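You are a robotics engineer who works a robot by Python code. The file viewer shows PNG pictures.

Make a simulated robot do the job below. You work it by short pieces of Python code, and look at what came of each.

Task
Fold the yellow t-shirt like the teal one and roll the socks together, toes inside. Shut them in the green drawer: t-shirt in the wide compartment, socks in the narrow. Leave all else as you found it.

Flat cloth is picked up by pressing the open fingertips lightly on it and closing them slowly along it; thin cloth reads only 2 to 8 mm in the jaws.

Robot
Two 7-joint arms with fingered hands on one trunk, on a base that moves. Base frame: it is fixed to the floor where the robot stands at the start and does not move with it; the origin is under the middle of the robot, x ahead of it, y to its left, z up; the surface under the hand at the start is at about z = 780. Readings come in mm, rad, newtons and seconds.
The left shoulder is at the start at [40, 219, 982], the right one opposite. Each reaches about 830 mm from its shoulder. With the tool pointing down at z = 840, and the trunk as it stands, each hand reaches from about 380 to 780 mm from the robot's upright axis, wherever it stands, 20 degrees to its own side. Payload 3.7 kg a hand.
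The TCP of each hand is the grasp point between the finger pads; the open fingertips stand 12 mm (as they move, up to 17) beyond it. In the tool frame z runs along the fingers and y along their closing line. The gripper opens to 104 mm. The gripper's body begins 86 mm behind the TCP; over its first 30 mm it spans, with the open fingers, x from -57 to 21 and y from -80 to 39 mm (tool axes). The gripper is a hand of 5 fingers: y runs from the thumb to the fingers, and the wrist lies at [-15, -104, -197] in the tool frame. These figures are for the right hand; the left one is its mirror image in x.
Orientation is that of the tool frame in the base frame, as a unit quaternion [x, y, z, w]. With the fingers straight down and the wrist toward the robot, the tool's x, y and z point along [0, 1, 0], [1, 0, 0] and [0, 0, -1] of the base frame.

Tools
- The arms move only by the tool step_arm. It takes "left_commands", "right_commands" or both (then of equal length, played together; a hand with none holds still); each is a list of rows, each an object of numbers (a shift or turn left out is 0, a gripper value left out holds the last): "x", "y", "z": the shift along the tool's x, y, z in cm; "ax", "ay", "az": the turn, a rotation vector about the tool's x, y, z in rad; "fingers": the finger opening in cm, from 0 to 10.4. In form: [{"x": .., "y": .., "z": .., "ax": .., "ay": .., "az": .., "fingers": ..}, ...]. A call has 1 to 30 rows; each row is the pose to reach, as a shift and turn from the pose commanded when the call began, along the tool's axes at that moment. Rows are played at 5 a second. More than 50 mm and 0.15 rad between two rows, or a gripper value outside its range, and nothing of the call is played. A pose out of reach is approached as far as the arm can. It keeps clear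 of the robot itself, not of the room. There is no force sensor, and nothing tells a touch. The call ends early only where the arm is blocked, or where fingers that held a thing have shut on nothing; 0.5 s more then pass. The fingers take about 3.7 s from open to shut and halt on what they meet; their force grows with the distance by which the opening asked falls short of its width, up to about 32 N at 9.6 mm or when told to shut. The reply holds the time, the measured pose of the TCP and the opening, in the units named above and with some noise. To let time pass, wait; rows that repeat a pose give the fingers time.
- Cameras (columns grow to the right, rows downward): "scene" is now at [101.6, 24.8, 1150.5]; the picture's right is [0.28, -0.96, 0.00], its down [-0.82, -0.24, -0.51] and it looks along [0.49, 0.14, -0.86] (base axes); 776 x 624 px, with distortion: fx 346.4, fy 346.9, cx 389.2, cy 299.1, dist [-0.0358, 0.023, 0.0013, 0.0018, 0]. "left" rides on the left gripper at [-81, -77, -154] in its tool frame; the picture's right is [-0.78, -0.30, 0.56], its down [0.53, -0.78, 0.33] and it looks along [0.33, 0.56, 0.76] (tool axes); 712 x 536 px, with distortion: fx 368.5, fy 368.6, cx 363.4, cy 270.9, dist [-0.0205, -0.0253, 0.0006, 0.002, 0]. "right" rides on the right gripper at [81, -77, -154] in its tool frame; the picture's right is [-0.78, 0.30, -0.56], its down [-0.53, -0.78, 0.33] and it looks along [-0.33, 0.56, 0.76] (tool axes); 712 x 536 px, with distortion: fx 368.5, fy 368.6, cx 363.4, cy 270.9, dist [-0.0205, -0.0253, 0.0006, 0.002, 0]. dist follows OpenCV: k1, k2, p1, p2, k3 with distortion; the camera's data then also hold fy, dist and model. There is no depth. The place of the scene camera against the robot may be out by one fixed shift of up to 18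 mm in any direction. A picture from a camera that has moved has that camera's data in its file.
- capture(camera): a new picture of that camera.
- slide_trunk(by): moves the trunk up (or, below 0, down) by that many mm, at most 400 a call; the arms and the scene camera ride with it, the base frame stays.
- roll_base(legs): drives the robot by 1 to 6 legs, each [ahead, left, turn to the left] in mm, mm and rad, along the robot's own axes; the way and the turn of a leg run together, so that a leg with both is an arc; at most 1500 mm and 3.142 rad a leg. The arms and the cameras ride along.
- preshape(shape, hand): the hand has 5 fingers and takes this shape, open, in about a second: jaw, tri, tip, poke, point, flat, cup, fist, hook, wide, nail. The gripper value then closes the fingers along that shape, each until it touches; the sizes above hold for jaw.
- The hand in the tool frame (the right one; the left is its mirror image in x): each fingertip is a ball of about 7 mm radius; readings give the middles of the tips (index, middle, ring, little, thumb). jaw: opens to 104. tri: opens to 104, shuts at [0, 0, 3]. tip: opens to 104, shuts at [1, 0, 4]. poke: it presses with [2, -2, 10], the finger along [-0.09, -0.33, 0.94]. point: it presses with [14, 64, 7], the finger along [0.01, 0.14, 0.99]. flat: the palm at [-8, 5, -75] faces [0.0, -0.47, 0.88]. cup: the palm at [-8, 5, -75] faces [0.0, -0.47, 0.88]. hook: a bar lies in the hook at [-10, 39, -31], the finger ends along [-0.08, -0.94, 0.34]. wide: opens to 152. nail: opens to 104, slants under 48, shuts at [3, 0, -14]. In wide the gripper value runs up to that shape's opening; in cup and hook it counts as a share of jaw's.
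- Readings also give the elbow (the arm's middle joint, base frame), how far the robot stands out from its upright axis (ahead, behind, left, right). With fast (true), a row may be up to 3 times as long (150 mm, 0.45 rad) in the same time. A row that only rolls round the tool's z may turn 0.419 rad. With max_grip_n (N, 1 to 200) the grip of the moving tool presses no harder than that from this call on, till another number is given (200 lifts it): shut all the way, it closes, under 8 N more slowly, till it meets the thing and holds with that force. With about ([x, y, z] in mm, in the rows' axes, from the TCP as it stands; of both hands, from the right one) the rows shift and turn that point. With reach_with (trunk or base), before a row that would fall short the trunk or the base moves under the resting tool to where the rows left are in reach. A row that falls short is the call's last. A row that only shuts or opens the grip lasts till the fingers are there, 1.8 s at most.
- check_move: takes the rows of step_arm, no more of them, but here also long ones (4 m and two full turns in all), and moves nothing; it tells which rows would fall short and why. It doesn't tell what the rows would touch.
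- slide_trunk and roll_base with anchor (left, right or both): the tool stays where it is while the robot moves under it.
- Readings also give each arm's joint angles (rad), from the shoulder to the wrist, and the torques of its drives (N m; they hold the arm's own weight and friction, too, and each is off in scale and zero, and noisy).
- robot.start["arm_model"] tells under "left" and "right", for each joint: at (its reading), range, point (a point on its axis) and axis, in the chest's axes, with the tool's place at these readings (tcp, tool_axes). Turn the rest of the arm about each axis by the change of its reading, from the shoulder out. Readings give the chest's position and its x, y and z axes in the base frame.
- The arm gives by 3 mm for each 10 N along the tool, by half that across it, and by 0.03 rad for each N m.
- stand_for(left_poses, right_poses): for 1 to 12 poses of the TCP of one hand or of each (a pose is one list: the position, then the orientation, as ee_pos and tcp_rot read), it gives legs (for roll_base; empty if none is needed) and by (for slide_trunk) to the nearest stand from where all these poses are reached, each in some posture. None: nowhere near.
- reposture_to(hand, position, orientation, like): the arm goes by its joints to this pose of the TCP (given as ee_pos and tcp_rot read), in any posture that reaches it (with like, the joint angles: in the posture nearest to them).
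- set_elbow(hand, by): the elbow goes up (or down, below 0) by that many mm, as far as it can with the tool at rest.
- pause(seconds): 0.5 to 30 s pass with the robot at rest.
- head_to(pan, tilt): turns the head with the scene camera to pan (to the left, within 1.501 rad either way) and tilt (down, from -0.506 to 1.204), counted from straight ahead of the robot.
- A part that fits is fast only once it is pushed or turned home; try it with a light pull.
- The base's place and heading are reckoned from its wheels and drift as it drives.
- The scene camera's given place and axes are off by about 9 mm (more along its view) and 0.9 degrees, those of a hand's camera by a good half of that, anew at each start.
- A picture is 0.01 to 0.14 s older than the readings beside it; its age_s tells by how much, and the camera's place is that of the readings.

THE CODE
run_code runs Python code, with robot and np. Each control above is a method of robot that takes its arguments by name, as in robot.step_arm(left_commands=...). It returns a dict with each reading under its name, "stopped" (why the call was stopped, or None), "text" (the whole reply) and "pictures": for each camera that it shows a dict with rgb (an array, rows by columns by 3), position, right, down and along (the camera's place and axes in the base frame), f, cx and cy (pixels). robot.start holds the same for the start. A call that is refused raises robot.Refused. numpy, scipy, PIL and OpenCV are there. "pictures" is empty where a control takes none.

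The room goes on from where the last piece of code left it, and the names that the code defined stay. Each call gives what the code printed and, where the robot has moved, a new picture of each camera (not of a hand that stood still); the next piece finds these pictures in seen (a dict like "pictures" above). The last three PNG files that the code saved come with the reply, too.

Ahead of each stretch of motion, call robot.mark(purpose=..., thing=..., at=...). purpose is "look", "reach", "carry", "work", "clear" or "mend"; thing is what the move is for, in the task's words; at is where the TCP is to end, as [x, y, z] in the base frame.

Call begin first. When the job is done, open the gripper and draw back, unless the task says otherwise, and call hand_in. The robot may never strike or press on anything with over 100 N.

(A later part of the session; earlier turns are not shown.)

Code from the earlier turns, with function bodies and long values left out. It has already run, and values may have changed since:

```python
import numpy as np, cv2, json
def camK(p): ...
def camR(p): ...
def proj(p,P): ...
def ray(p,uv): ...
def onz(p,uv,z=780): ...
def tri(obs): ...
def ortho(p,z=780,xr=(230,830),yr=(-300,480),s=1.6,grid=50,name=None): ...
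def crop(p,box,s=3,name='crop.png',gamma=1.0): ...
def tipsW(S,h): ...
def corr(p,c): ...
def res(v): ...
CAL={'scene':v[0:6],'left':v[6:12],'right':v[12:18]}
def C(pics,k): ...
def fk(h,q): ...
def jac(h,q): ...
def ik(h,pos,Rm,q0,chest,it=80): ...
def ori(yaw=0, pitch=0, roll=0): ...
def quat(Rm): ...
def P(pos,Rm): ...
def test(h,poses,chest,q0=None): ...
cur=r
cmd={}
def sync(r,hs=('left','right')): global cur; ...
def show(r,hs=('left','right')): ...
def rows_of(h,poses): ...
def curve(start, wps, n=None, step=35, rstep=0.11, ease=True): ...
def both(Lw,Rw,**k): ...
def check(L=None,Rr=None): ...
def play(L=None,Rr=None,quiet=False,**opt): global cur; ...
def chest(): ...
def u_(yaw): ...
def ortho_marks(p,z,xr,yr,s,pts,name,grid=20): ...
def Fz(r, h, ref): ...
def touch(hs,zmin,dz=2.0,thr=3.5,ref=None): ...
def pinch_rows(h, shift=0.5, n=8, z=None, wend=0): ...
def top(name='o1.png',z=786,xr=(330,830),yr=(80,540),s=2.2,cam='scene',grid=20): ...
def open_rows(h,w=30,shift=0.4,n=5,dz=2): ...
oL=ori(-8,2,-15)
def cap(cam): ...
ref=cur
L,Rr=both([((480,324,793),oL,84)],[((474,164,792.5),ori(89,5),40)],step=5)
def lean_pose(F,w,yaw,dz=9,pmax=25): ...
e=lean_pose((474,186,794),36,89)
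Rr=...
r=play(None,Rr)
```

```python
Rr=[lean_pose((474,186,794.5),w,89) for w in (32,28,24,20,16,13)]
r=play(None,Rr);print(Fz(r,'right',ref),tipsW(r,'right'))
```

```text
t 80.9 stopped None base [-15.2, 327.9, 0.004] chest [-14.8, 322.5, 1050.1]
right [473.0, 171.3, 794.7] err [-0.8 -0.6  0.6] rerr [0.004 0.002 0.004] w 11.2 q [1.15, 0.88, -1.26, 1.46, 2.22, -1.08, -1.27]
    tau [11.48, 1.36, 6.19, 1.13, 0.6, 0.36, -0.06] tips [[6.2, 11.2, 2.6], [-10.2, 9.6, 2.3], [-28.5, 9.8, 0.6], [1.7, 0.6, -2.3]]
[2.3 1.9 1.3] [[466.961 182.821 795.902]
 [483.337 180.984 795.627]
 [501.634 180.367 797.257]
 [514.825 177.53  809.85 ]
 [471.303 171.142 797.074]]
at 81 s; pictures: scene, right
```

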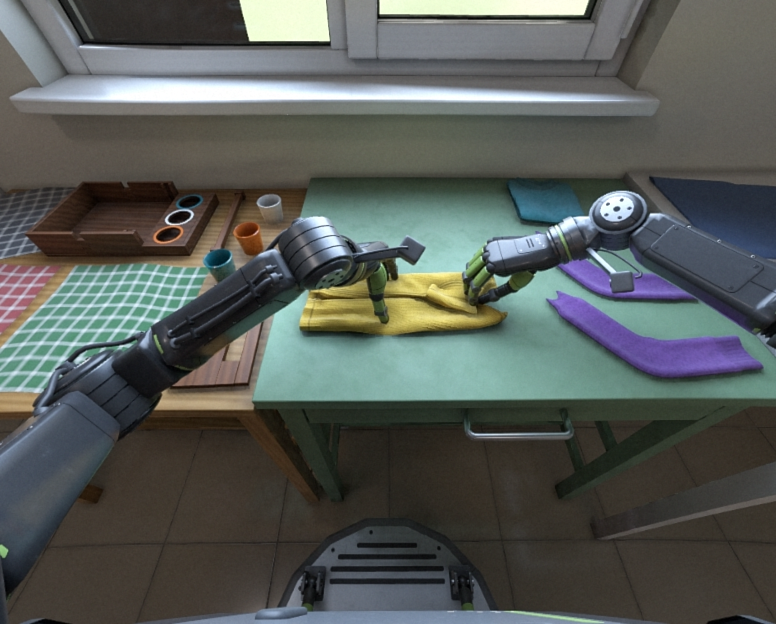

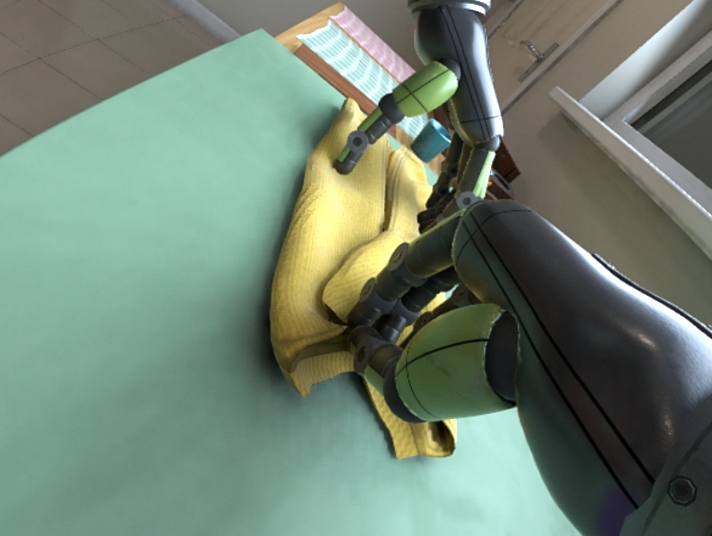

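```python
p,Rm,w=cmd['right']
r=play(None,[(p,Rm,6),(p,Rm,0),(p,Rm,0),(p,Rm,0)],quiet=True)
robot.mark(purpose='work',thing='yellow t-shirt: fold collar end over',at=[476,420,828])
Rr=curve(cmd['right'],[((474,182,825),ori(89,12),0),((475,205,865),ori(89,2),0)],step=14)
r=play(None,Rr)
```

```text
t 84.8 stopped None base [-15.2, 327.9, 0.004] chest [-14.4, 322.8, 1050.8]
right [473.9, 204.7, 865.0] err [-1.1 -0.3  0. ] rerr [-0.001  0.004  0.002] w 0.0 q [1.46, 0.76, -1.39, 1.56, 1.98, -1.2, -0.83]
    tau [13.57, -0.32, 7.11, 0.48, 0.63, 0.67, -0.05] tips [[7.8, 1.6, 3.2], [-11.1, 2.6, 2.7], [-28.4, 3.9, 1.2], [-1.7, 11.3, -5.3]]
at 85 s; pictures: scene, right
```

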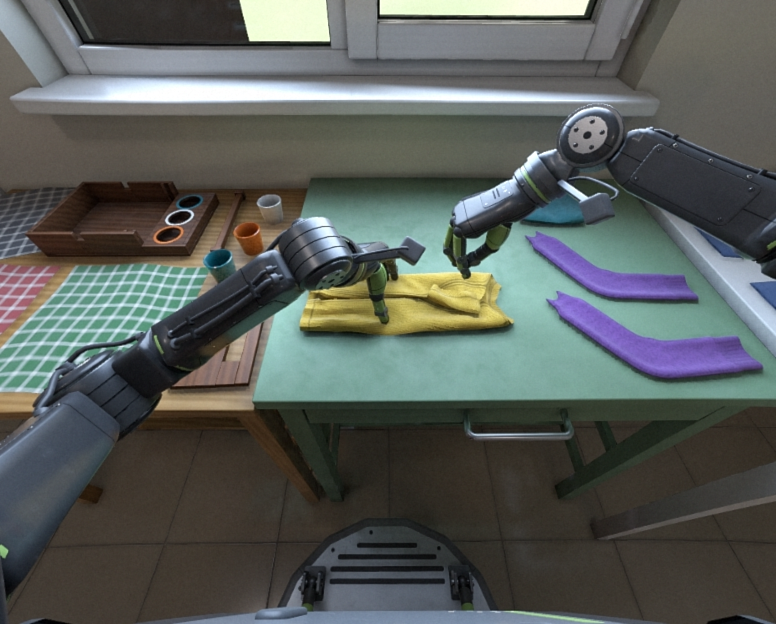

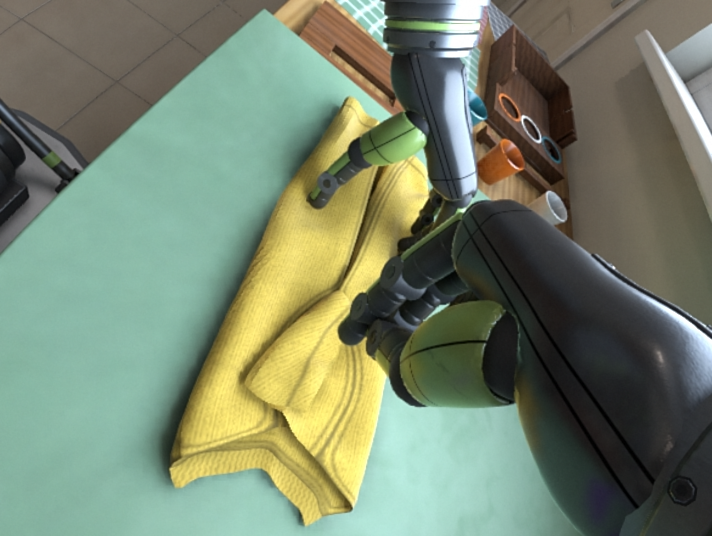

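```python
pr_=cap('right');ps_=cap('scene');pl_=cap('left')
crop(pr_,(150,330,400,536),5,'c1.png',0.9)
crop(ps_,(440,255,540,345),10,'c2.png',0.9)
crop(pl_,(480,80,712,330),4,'c3.png',0.7)
```

```text
at 85 s; pictures: c1.png, c2.png, c3.png
```

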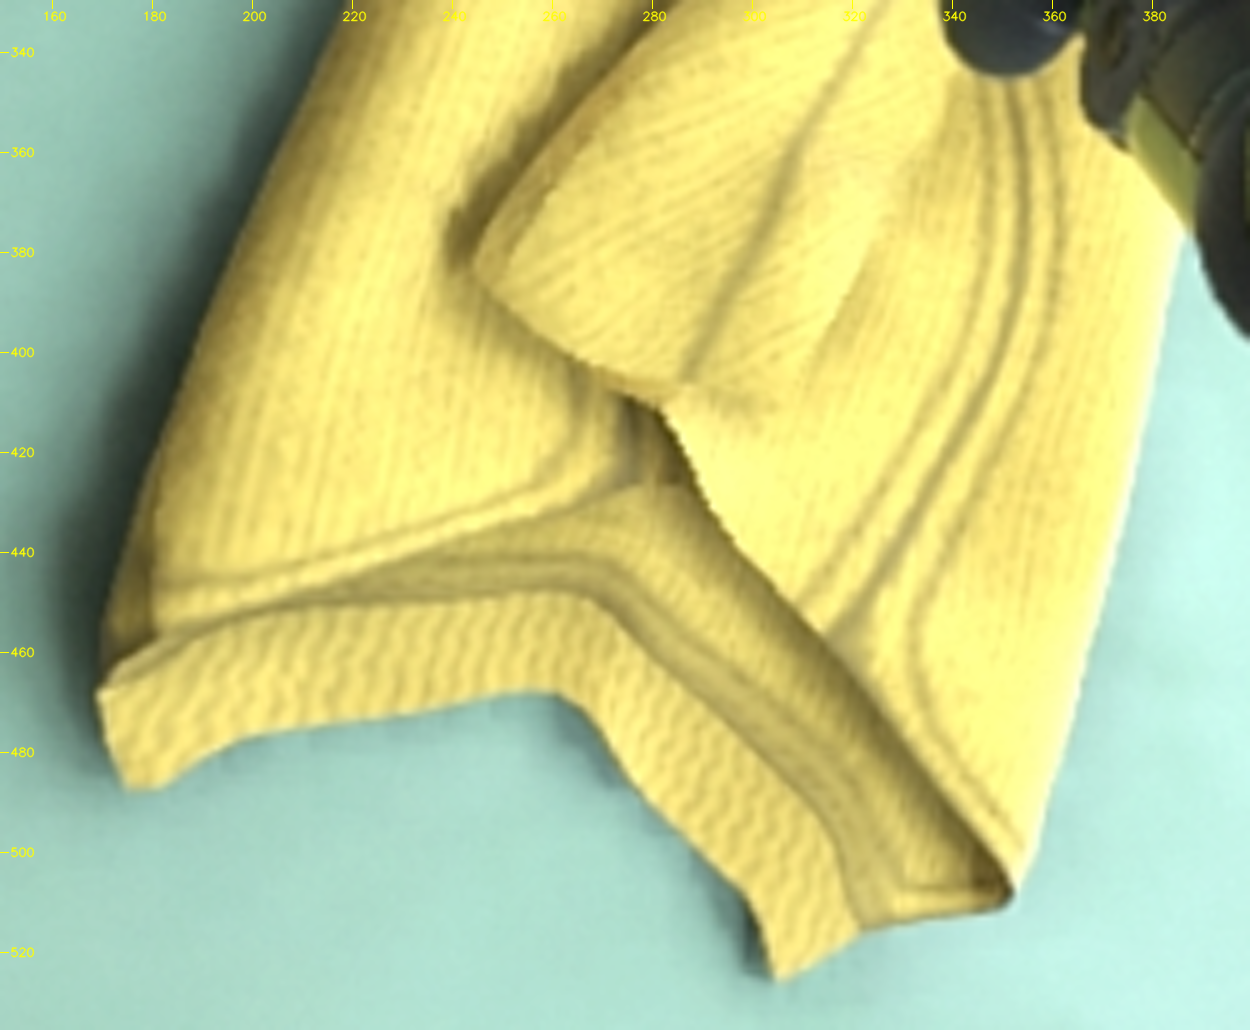

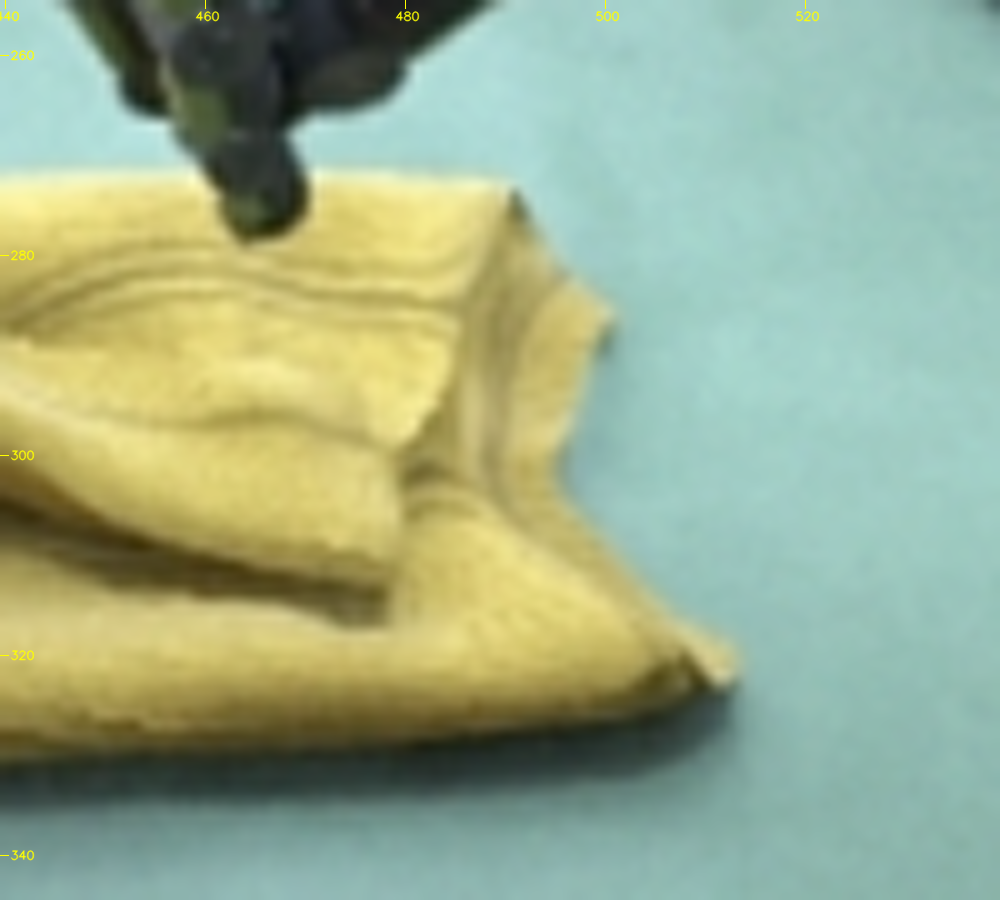

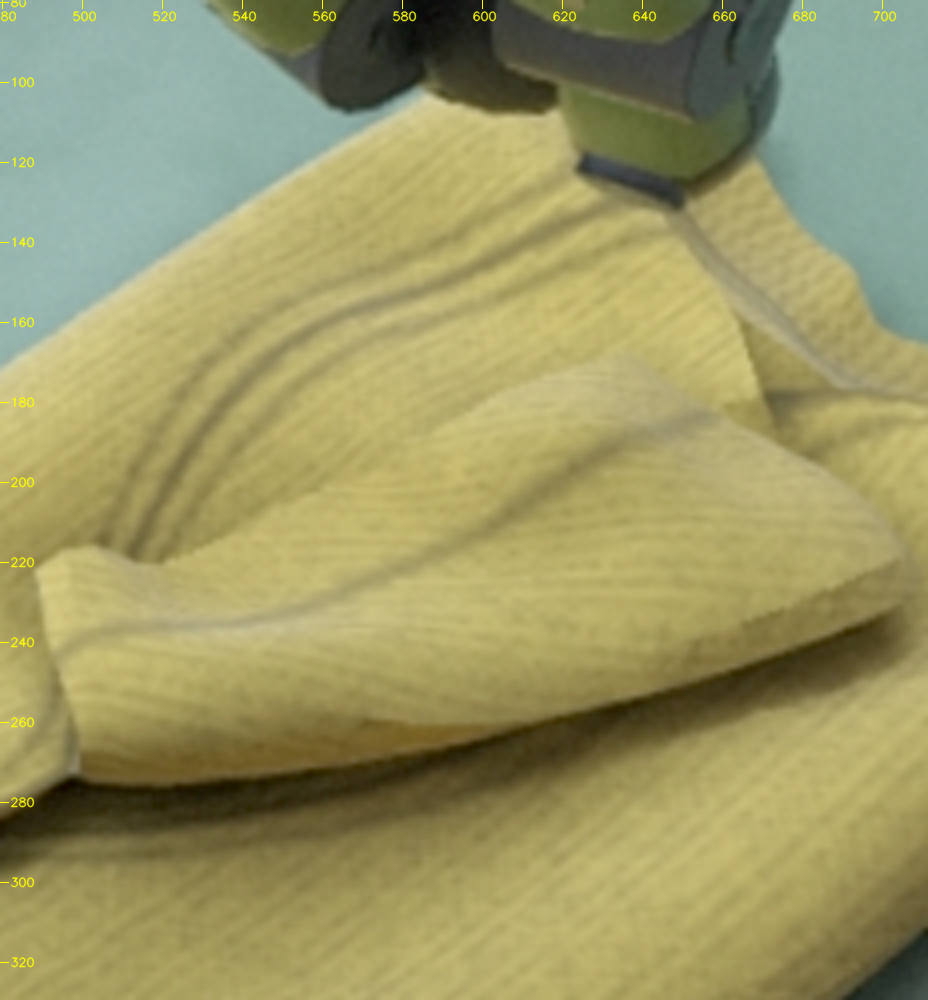

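```python
for n,a,b in [('notch',(262,468),(495,301.5)),('near neck',(176,487),(513.5,321)),('near corner',(169,468),(512,323)),('far neck',(305,526),(501,286)),('far corner',(352,509),(491,273)),('cuff corner',(244,382),(478,313))]:
    print(n,tri([(pr_,a),(ps_,b)]))
print(tri([(pr_,(262,468)),(pl_,(691,145)),(ps_,(495,301.5))]))
print(tri([(pr_,(244,382)),(pl_,(706,228)),(ps_,(478,313))]))
```

```text
notch (array([479.4, 143.5, 783.6]), [0.0, 0.0])
near neck (array([439.8, 120.4, 781. ]), [0.1, 0.1])
near corner (array([430.9, 127. , 787.5]), [0.4, 0.4])
far neck (array([519.8, 123.5, 779.5]), [0.1, 0.1])
far corner (array([541.6, 139.9, 790.7]), [0.2, 0.2])
cuff corner (array([445.9, 180.2, 793.6]), [0.2, 0.2])
(array([475.6, 143.5, 793. ]), [0.8, 3.7, 4.3])
(array([441.7, 179.4, 799.9]), [2.7, 3.0, 2.9])
at 85 s; pictures: none, as the robot has not moved
```

```python
robot.mark(purpose='reach',thing='yellow t-shirt, hem',at=[472,437,793])
oR=ori(8,2,15)
L,Rr=both([((480,332,822),ori(-14,1,-12),84),((476,395,835),ori(-55,0,-4),50),((472,436,812),ori(-90),36)],[((476,212,864),ori(75,2,3),20),((479,250,845),ori(35,2,10),70),((480,270,815),oR,84)],step=22)
t=check(L,Rr)
if t.startswith('every'):
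    r=play(L,Rr);ortho_marks(cap('left'),786,(400,570),(370,530),4,tipsW(cur,'left'),'o1.png');top('o2.png',xr=(330,650),yr=(40,520))
```

```text
every row is in reach
left fingertips at the last pose, as now bent (base frame): [[465.0, 390.0, 809.0], [482.0, 391.0, 809.0], [499.0, 395.0, 813.0], [513.0, 394.0, 826.0], [470.0, 482.0, 809.0]]
right fingertips at the last pose, as now bent (base frame): [[480.0, 279.0, 814.0], [484.0, 261.0, 809.0], [487.0, 244.0, 807.0], [490.0, 227.0, 815.0], [490.0, 269.0, 820.0]]
t 88.8 stopped None base [-15.2, 327.9, 0.004] chest [-14.2, 323.5, 1048.1]
left [471.9, 436.4, 813.7] err [-0.1  0.4  1.7] rerr [-0.004 -0.002 -0.004] w 36.8 q [1.04, 0.61, -0.87, 1.56, 1.59, -1.46, -0.8]
    tau [15.22, 1.34, 8.65, 2.92, 0.43, 0.55, 0.21] tips [[-6.0, 25.0, 3.7], [10.8, 25.5, 3.7], [27.4, 26.2, 0.0], [0.1, -25.4, 2.8]]
right [479.4, 270.9, 815.4] err [-0.6  0.9  0.4] rerr [ 0.005 -0.002  0.001] w 85.6 q [1.46, 0.71, -1.61, 1.99, 0.85, -1.06, 1.42]
    tau [13.01, -0.59, 6.87, 0.74, -0.47, 0.63, -0.09] tips [[6.1, 49.1, 3.8], [-10.5, 48.3, 4.0], [-27.8, 49.1, 1.0], [-0.8, -50.4, 3.8]]
at 89 s; pictures: scene, right, left, o1.png, o2.png
```

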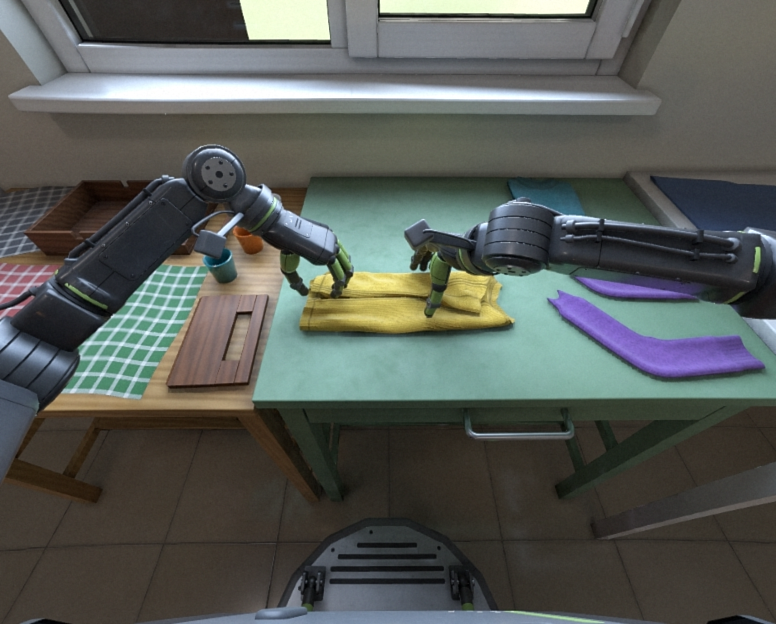

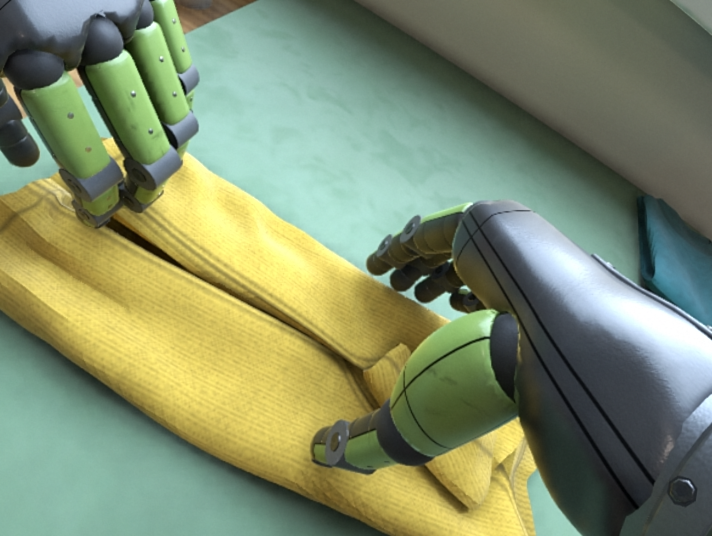

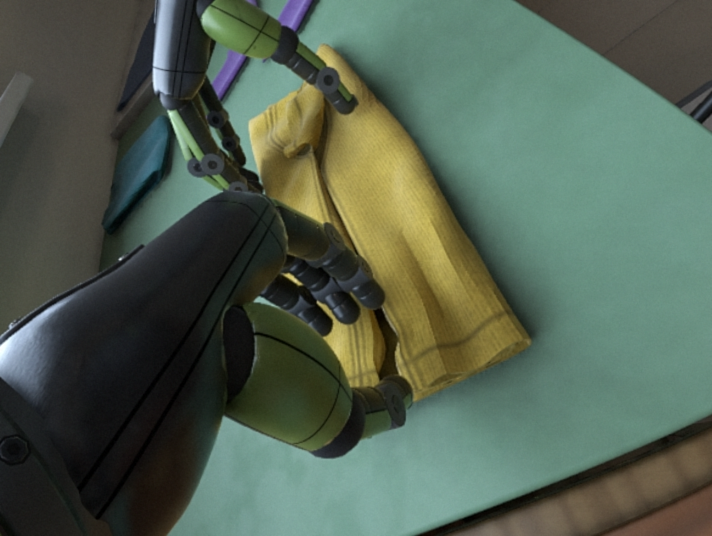

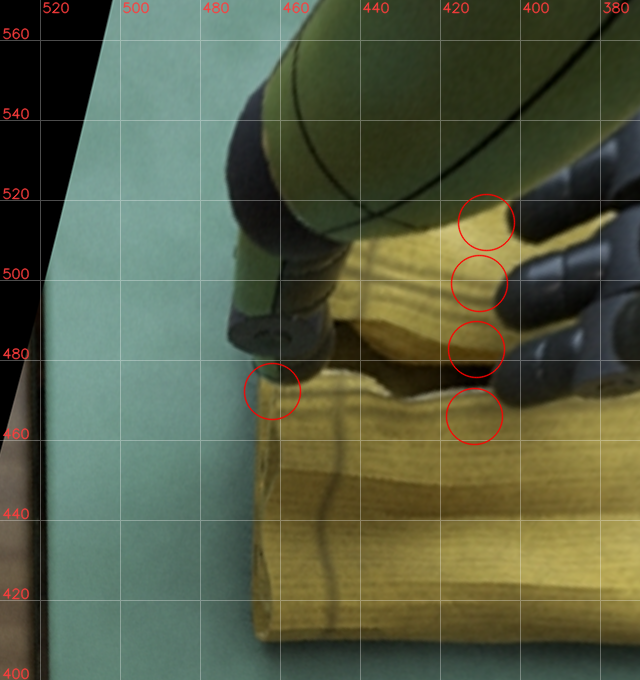

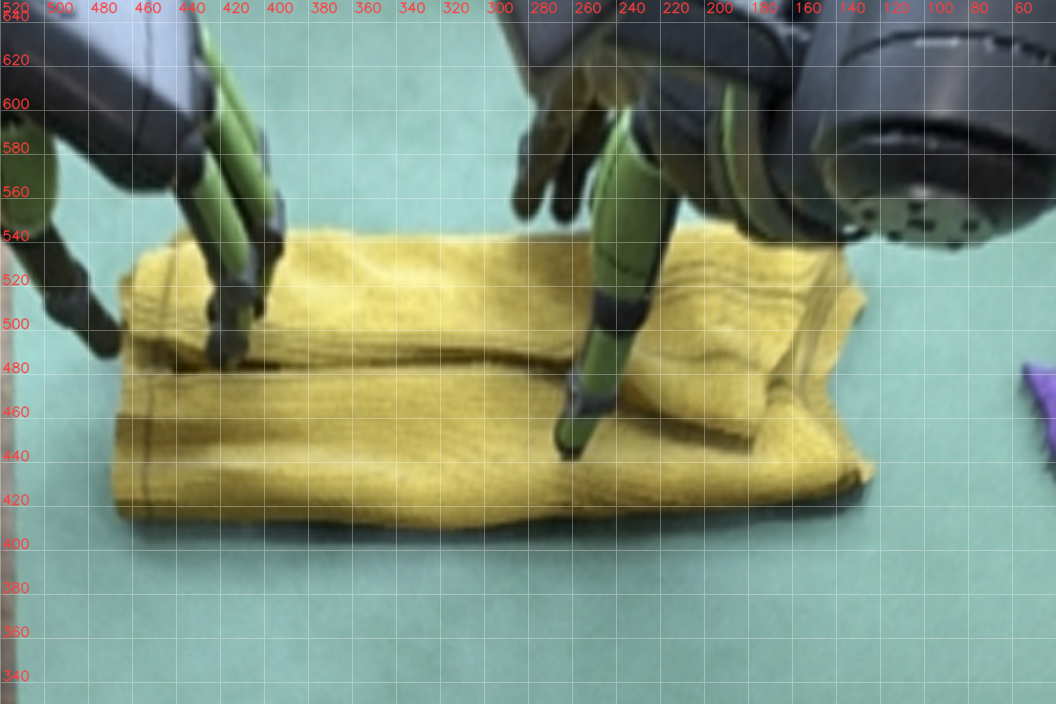

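```python
ref=cur
L,Rr=both([((468,434,791),ori(-90,3),36)],[((480,270,795),oR,84)],step=5)
r=play(L,Rr);print(Fz(r,'left',ref),Fz(r,'right',ref),tipsW(r,'left'))
robot.mark(purpose='work',thing='yellow t-shirt: pinch hem',at=[468,427,793])
r=play(pinch_rows('left',0.2,n=8,z=790))
```

```text
t 90.5 stopped None base [-15.2, 327.9, 0.004] chest [-15.1, 323.7, 1050.1]
left [467.7, 435.0, 794.4] err [-0.3  1.   3.4] rerr [0.004 0.    0.004] w 37.2 q [0.99, 0.62, -0.87, 1.56, 1.6, -1.39, -0.85]
    tau [12.96, 1.92, 6.65, 2.19, 0.35, 0.22, 0.11] tips [[-6.0, 25.0, 3.7], [10.6, 26.4, 3.5], [27.4, 26.2, 0.0], [0.1, -25.4, 2.8]]
right [479.1, 270.5, 796.8] err [-0.9  0.5  1.8] rerr [ 0.003 -0.003  0.001] w 85.6 q [1.42, 0.7, -1.62, 1.98, 0.79, -1.03, 1.43]
    tau [11.18, -1.11, 5.51, 0.71, -0.07, 0.34, -0.12] tips [[6.1, 49.1, 3.8], [-10.5, 48.3, 4.0], [-27.9, 50.1, 0.8], [0.4, -49.5, 3.7]]
[ 0.8 -0.5  4.9] [-0.1 -1.2  4. ] [[461.8   409.828 791.904]
 [478.406 408.505 792.169]
 [495.205 408.94  795.654]
 [510.31  407.802 808.225]
 [467.699 460.237 790.385]]
t 93.2 stopped None base [-15.2, 327.9, 0.004] chest [-15.3, 323.6, 1050.0]
left [467.5, 428.0, 793.9] err [-0.5  0.2  3.9] rerr [-0.002  0.002  0.004] w 4.8 q [0.99, 0.61, -0.88, 1.56, 1.6, -1.38, -0.84]
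    tau [12.11, 2.87, 6.13, 2.3, -0.01, 0.31, 0.05] tips [[-5.9, 13.1, 3.9], [12.4, 8.6, 2.9], [28.1, 5.5, 0.0], [0.0, 0.8, -2.2]]
at 93 s; pictures: scene, right, left
```

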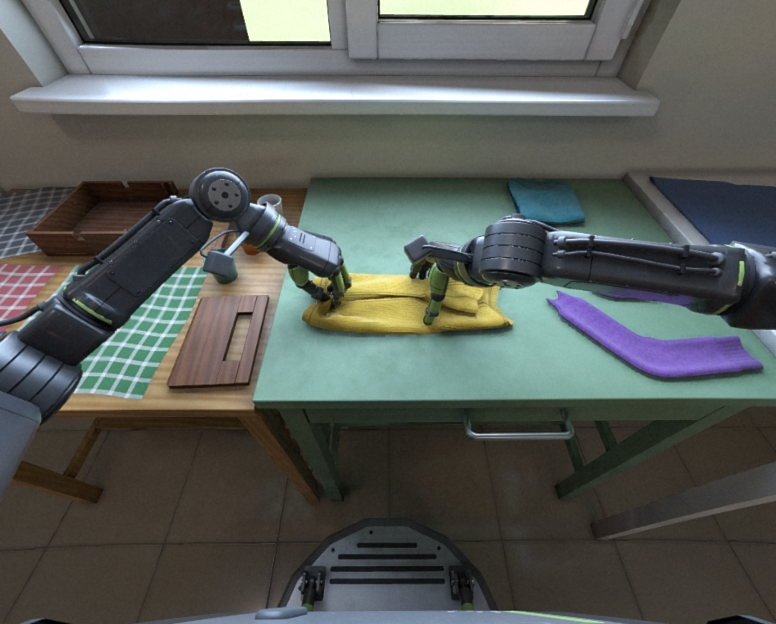

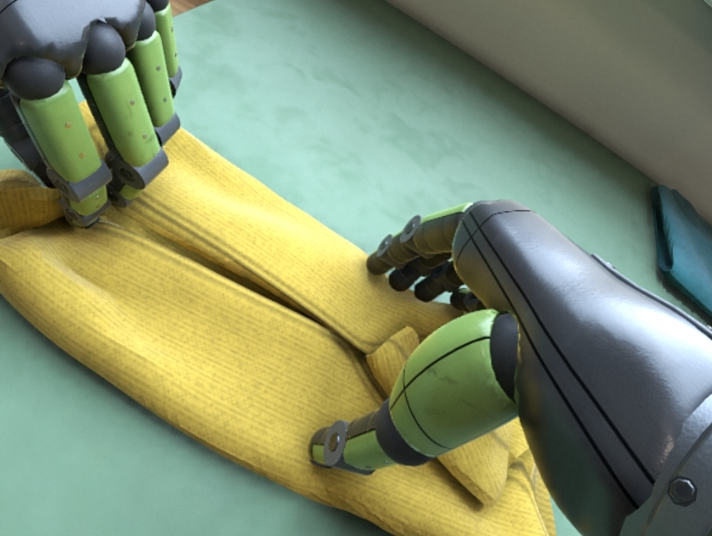

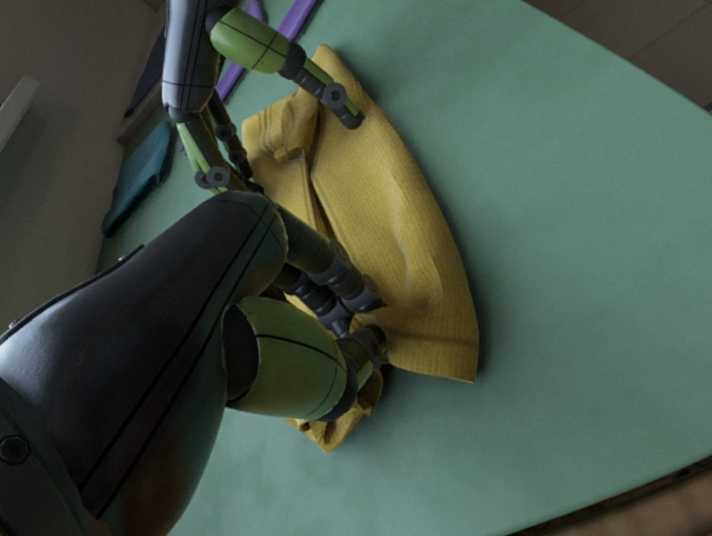

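```python
robot.mark(purpose='work',thing='yellow t-shirt: fold in half',at=[470,183,824])
L=curve(cmd['left'],[((468,421,825),ori(-90,0),0),((468,402,862),ori(-90,-5),0),((468,372,892),ori(-90,-10),0)],step=16)
t=check(L)
if t.startswith('every'): r=play(L)
```

```text
every row is in reach
left fingertips at the last pose, as now bent (base frame): [[462.0, 360.0, 887.0], [478.0, 364.0, 889.0], [495.0, 367.0, 892.0], [510.0, 364.0, 904.0], [468.0, 370.0, 895.0]]
t 95.7 stopped None base [-15.2, 327.9, 0.004] chest [-14.4, 323.0, 1049.9]
left [467.3, 372.2, 893.3] err [-0.7  0.2  1.3] rerr [-0.002  0.004  0.002] w 2.0 q [1.3, 0.39, -0.97, 1.51, 1.52, -1.63, -0.53]
    tau [15.48, 0.77, 8.99, 2.08, 0.31, 0.61, 0.1] tips [[-6.5, 13.1, 5.0], [11.3, 8.2, 4.0], [28.7, 2.7, 0.9], [0.0, 1.0, -0.8]]
at 96 s; pictures: scene, right, left
```

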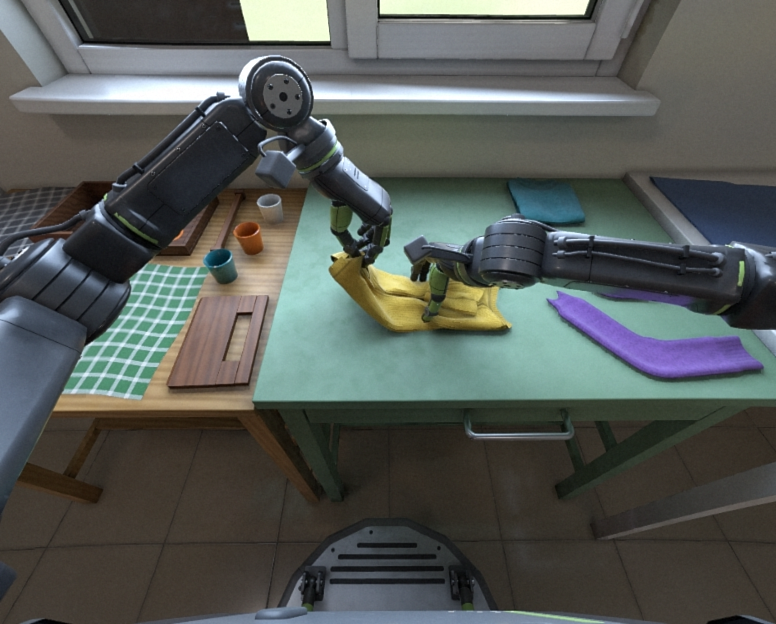

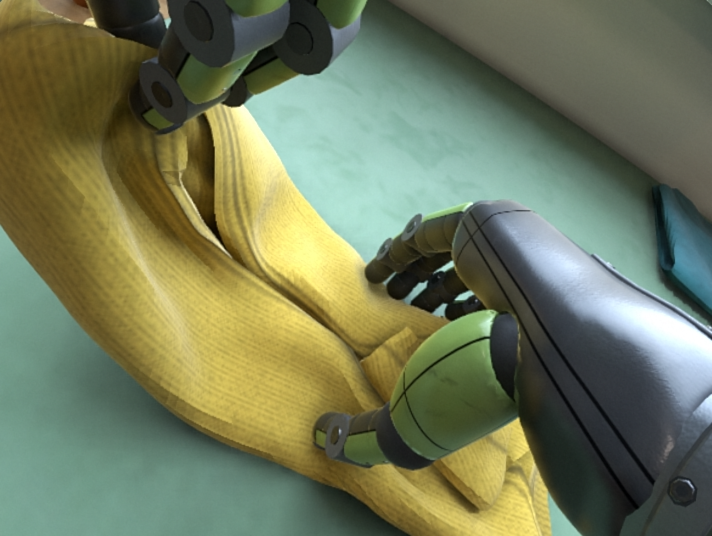

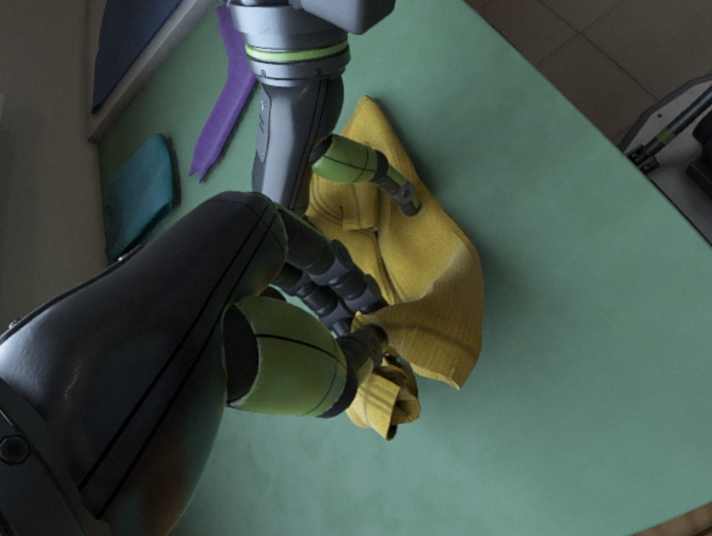

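```python
L=curve(cmd['left'],[((469,350,906),ori(-90,-14),0)],n=3)
Rr=[tuple(cmd['right'])]*3
a=curve(L[-1],[((470,335,911),ori(-90,-16),0),((471,295,915),ori(-90,-22),0),((472,245,897),ori(-88,-28),0)],n=12)
b=curve(Rr[-1],[((480,255,822),ori(8,2,18),84),((480,170,850),ori(10,0,18),84),((490,40,870),ori(15,0,10),84)],n=12)
t=check(L+a,Rr+b)
if t.startswith('every'): r=play(L+a,Rr+b);top('o2.png',xr=(330,650),yr=(40,520))
```

```text
every row is in reach
left fingertips at the last pose, as now bent (base frame): [[466.0, 235.0, 887.0], [483.0, 240.0, 891.0], [499.0, 243.0, 896.0], [515.0, 236.0, 906.0], [471.0, 243.0, 898.0]]
right fingertips at the last pose, as now bent (base frame): [[528.0, 57.0, 867.0], [533.0, 41.0, 864.0], [533.0, 23.0, 865.0], [539.0, 8.0, 874.0], [448.0, 30.0, 867.0]]
t 99.9 stopped None base [-15.2, 327.9, 0.004] chest [-14.2, 321.1, 1050.5]
left [471.9, 245.2, 897.6] err [-0.1  0.2  0.6] rerr [ 0.002 -0.001  0.002] w 2.0 q [1.6, -0.1, -1.34, 1.01, 1.53, -1.64, -0.43]
    tau [16.24, 0.41, 8.47, 1.08, 0.09, 0.23, 0.2] tips [[-6.5, 13.1, 5.0], [11.3, 8.2, 4.0], [28.7, 2.7, 0.9], [0.0, 1.0, -0.8]]
right [489.6, 39.3, 870.2] err [-0.4 -0.7  0.2] rerr [0.004 0.004 0.006] w 82.0 q [1.59, 1.23, -1.56, 1.84, 1.49, -0.95, 0.44]
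    tau [10.11, -1.04, 7.32, 0.26, -0.13, 0.9, 0.02] tips [[5.6, 48.5, 3.6], [-11.3, 49.9, 4.2], [-27.6, 47.8, -0.1], [-0.1, -49.9, 3.3]]
at 100 s; pictures: scene, right, left, o2.png
```

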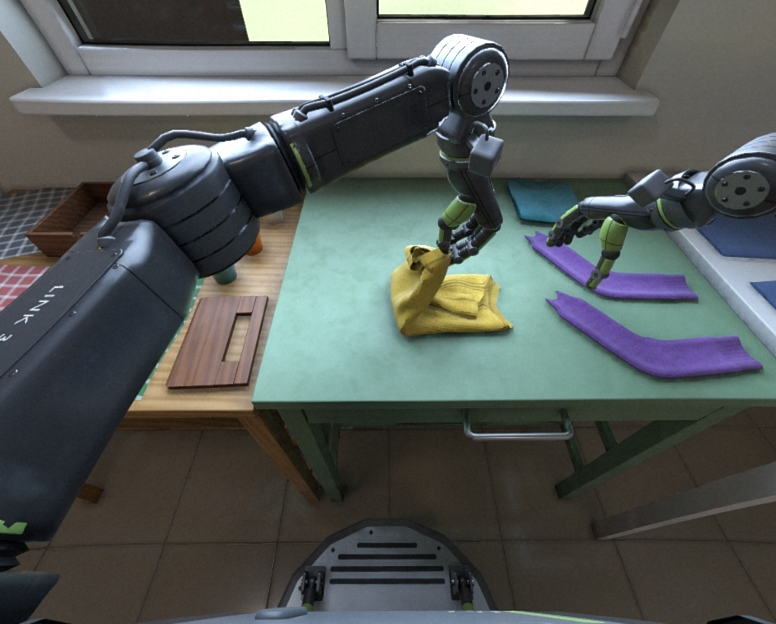

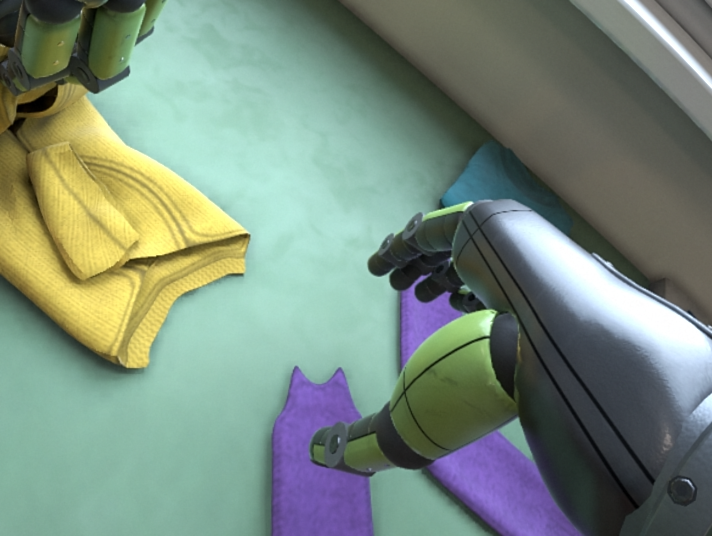

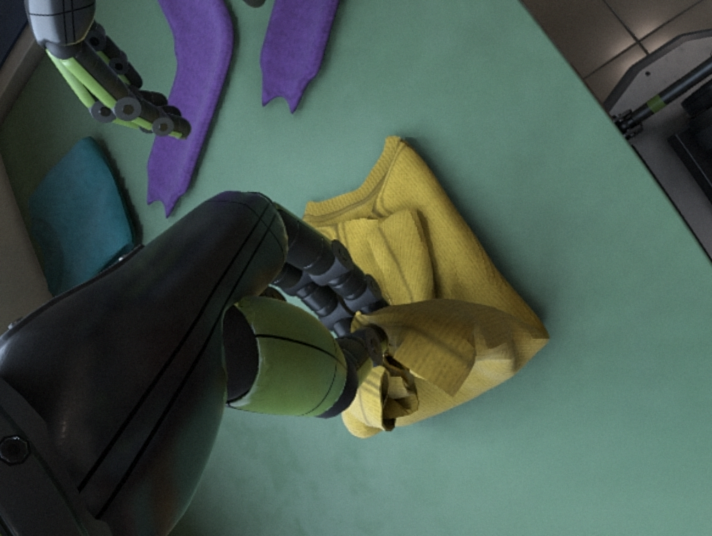

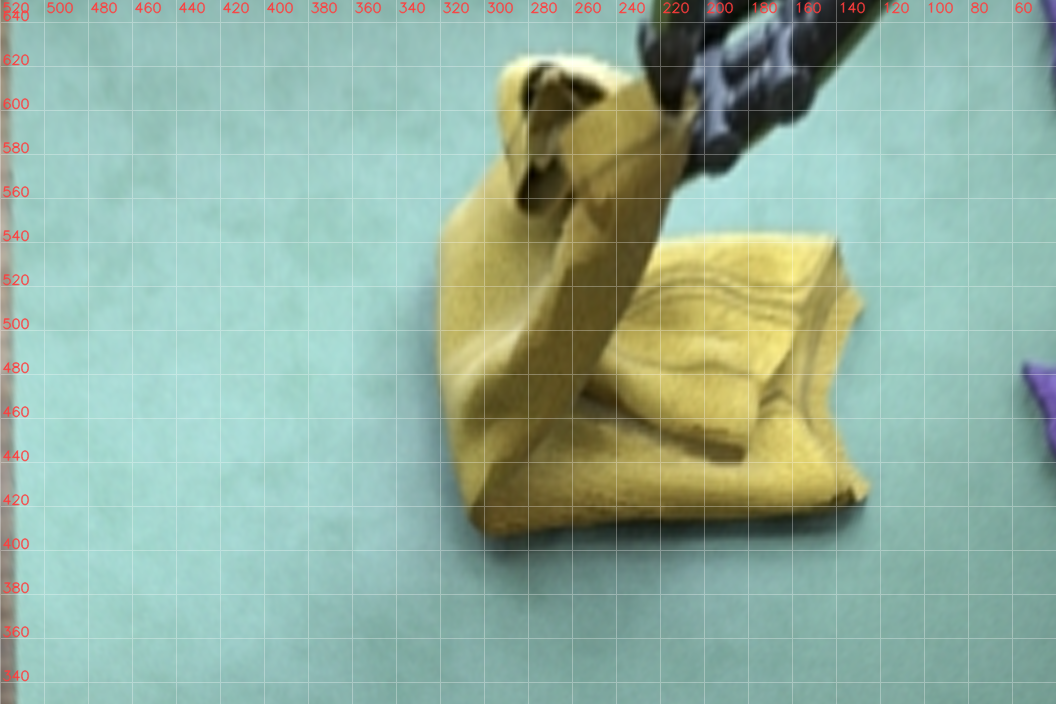

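```python
L=curve(cmd['left'],[((472,205,872),ori(-86,-30),0),((472,175,840),ori(-85,-32),0)],step=14)
t=check(L)
if t.startswith('every'): r=play(L);top('o2.png',z=795,xr=(330,650),yr=(40,400),s=3)
```

```text
left hand would fall short: row 8 (row 8: joint 2 at its end (1 is at the shoulder); short by 7.0 mm and 0.0 rad; no clear posture reaches the last pose from here; it does with the base 100.0 mm ahead and 0.0 to the left; it does with the tool turned by [0.017, -0.227, -0.14] rad about the base axes; with reach_with the robot looks for a place from which the rows are in reach)
left fingertips at the last pose, as now bent (base frame): [[466.0, 166.0, 830.0], [483.0, 171.0, 833.0], [500.0, 175.0, 838.0], [515.0, 168.0, 848.0], [472.0, 173.0, 841.0]]
at 100 s; pictures: scene
```

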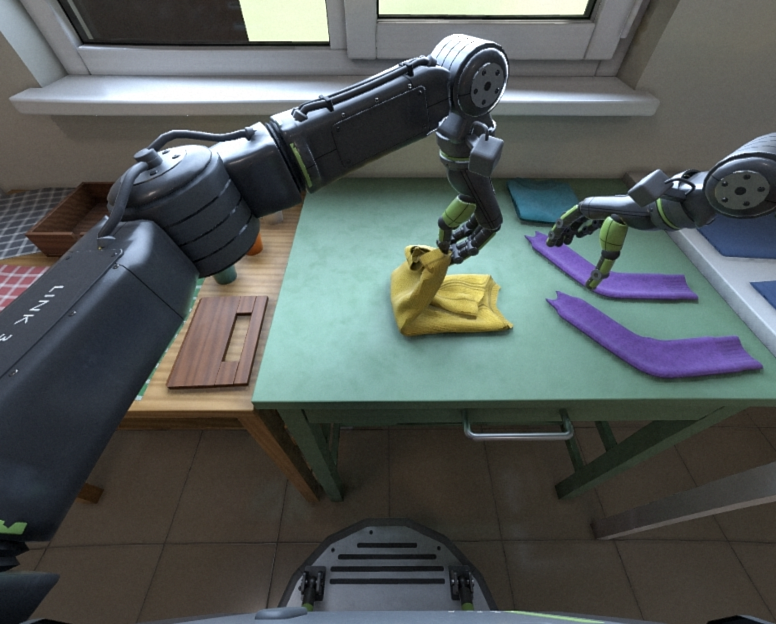

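```python
r=robot.roll_base(legs=[[0,-130,0]],anchor='left');sync(r);show(r)
L=curve(cmd['left'],[((472,205,872),ori(-88,-36),0),((472,175,840),ori(-88,-42),0)],step=14)
t=check(L)
if t.startswith('every'): r=play(L);top('o2.png',z=795,xr=(330,650),yr=(40,400),s=3)
```

```text
t 103.3 stopped None base [-15.3, 192.0, 0.004] chest [-14.0, 191.4, 1050.6]
left [471.4, 244.6, 897.8] err [0. 0. 0.] rerr [0. 0. 0.] w 2.0 q [1.55, 0.29, -1.3, 1.38, 1.57, -1.68, -0.44]
    tau [16.48, -1.06, 8.93, 0.11, 0.08, 0.17, 0.21] tips [[-6.5, 13.1, 5.0], [11.3, 8.2, 4.0], [28.7, 2.7, 0.9], [0.0, 1.0, -0.8]]
right [490.6, -90.3, 870.1] err [0. 0. 0.] rerr [0. 0. 0.] w 82.0 q [1.59, 1.23, -1.56, 1.84, 1.49, -0.94, 0.44]
    tau [9.49, -0.53, 7.15, -0.02, 0.03, 0.96, -0.08] tips [[5.6, 48.5, 3.6], [-11.3, 49.9, 4.2], [-27.6, 47.8, -0.1], [-0.1, -49.9, 3.3]]
every row is in reach
left fingertips at the last pose, as now bent (base frame): [[466.0, 168.0, 828.0], [483.0, 172.0, 832.0], [500.0, 174.0, 837.0], [515.0, 165.0, 846.0], [472.0, 173.0, 840.0]]
t 105.3 stopped None base [-15.3, 192.1, 0.004] chest [-14.0, 190.3, 1049.0]
left [471.9, 174.5, 840.4] err [-0.1 -0.5  0.4] rerr [-0.    -0.003  0.   ] w 2.0 q [1.56, -0.05, -1.51, 1.06, 1.49, -1.69, -0.43]
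    tau [16.67, 0.31, 8.4, 0.56, -0.07, 0.03, 0.2] tips [[-6.5, 13.1, 5.0], [11.3, 8.2, 4.0], [28.7, 2.7, 0.9], [0.0, 1.0, -0.8]]
at 105 s; pictures: scene, right, left, o2.png
```

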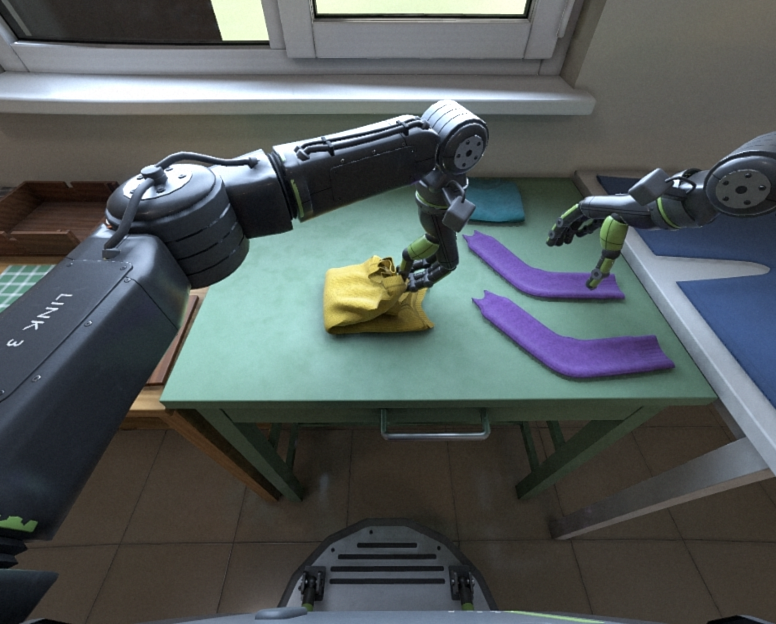

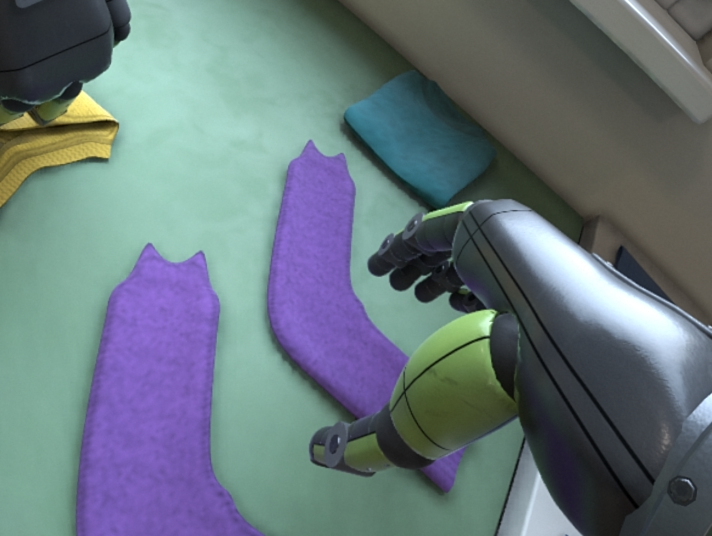

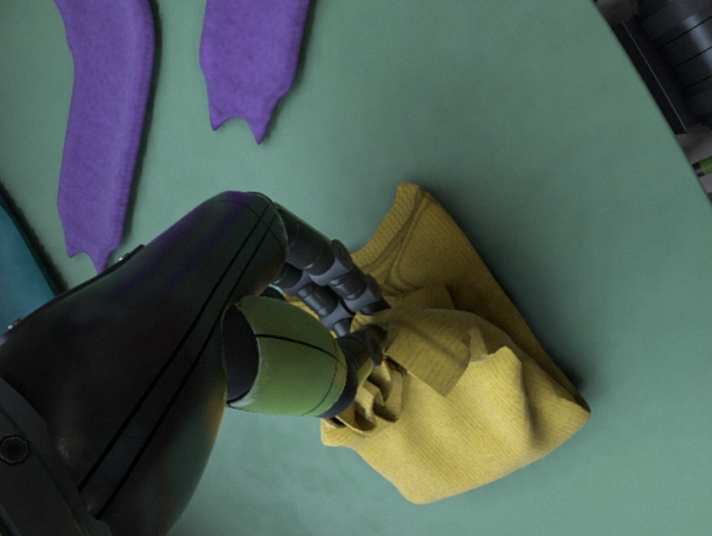

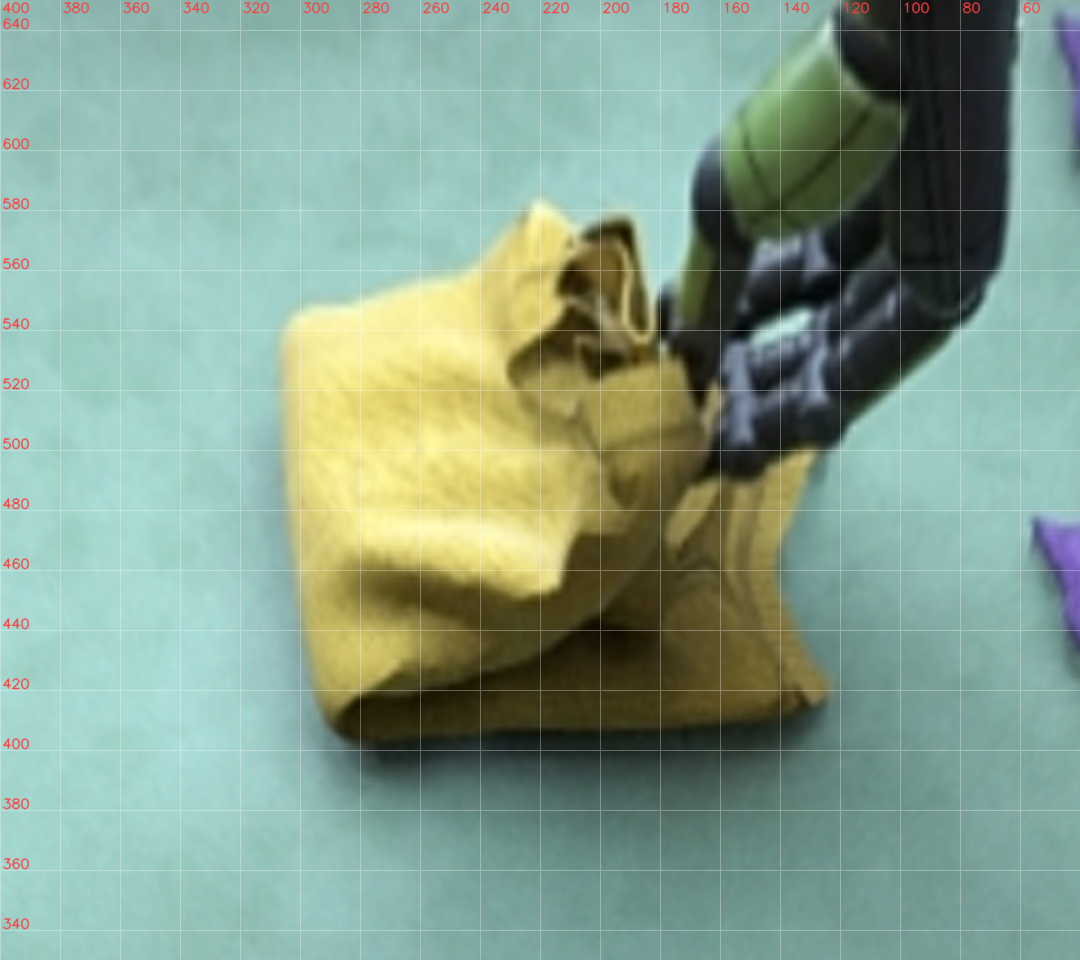

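```python
L=curve(cmd['left'],[((467,166,822),ori(-88,-42),0)],step=8)
p,Rm,w=L[-1]
L+=[(p+Rm[:,1]*-5*i/4,Rm,28*i/4) for i in range(1,5)]
L+=curve(L[-1],[((467,150,826),ori(-88,-36),30),((467,120,832),ori(-88,-25),30),((467,115,880),ori(-85,-5),30)],step=14)
t=check(L)
if t.startswith('every'): r=play(L);top('o2.png',z=795,xr=(330,650),yr=(40,400),s=3)
```

```text
every row is in reach
left fingertips at the last pose, as now bent (base frame): [[462.0, 102.0, 874.0], [479.0, 108.0, 875.0], [495.0, 114.0, 879.0], [510.0, 113.0, 892.0], [467.0, 114.0, 881.0]]
t 109.1 stopped None base [-15.3, 192.1, 0.004] chest [-13.9, 190.9, 1049.7]
left [466.7, 115.3, 880.7] err [-0.3  0.3  0.7] rerr [ 0.001 -0.002  0.003] w 28.8 q [1.46, 0.2, -1.28, 1.38, 1.59, -1.28, -0.34]
    tau [16.61, -1.33, 9.68, 0.75, 0.26, 0.62, 0.07] tips [[-5.8, 21.9, 4.3], [11.0, 22.3, 3.6], [27.5, 21.7, 0.8], [-0.4, -23.6, 3.0]]
at 109 s; pictures: scene, left, o2.png
```

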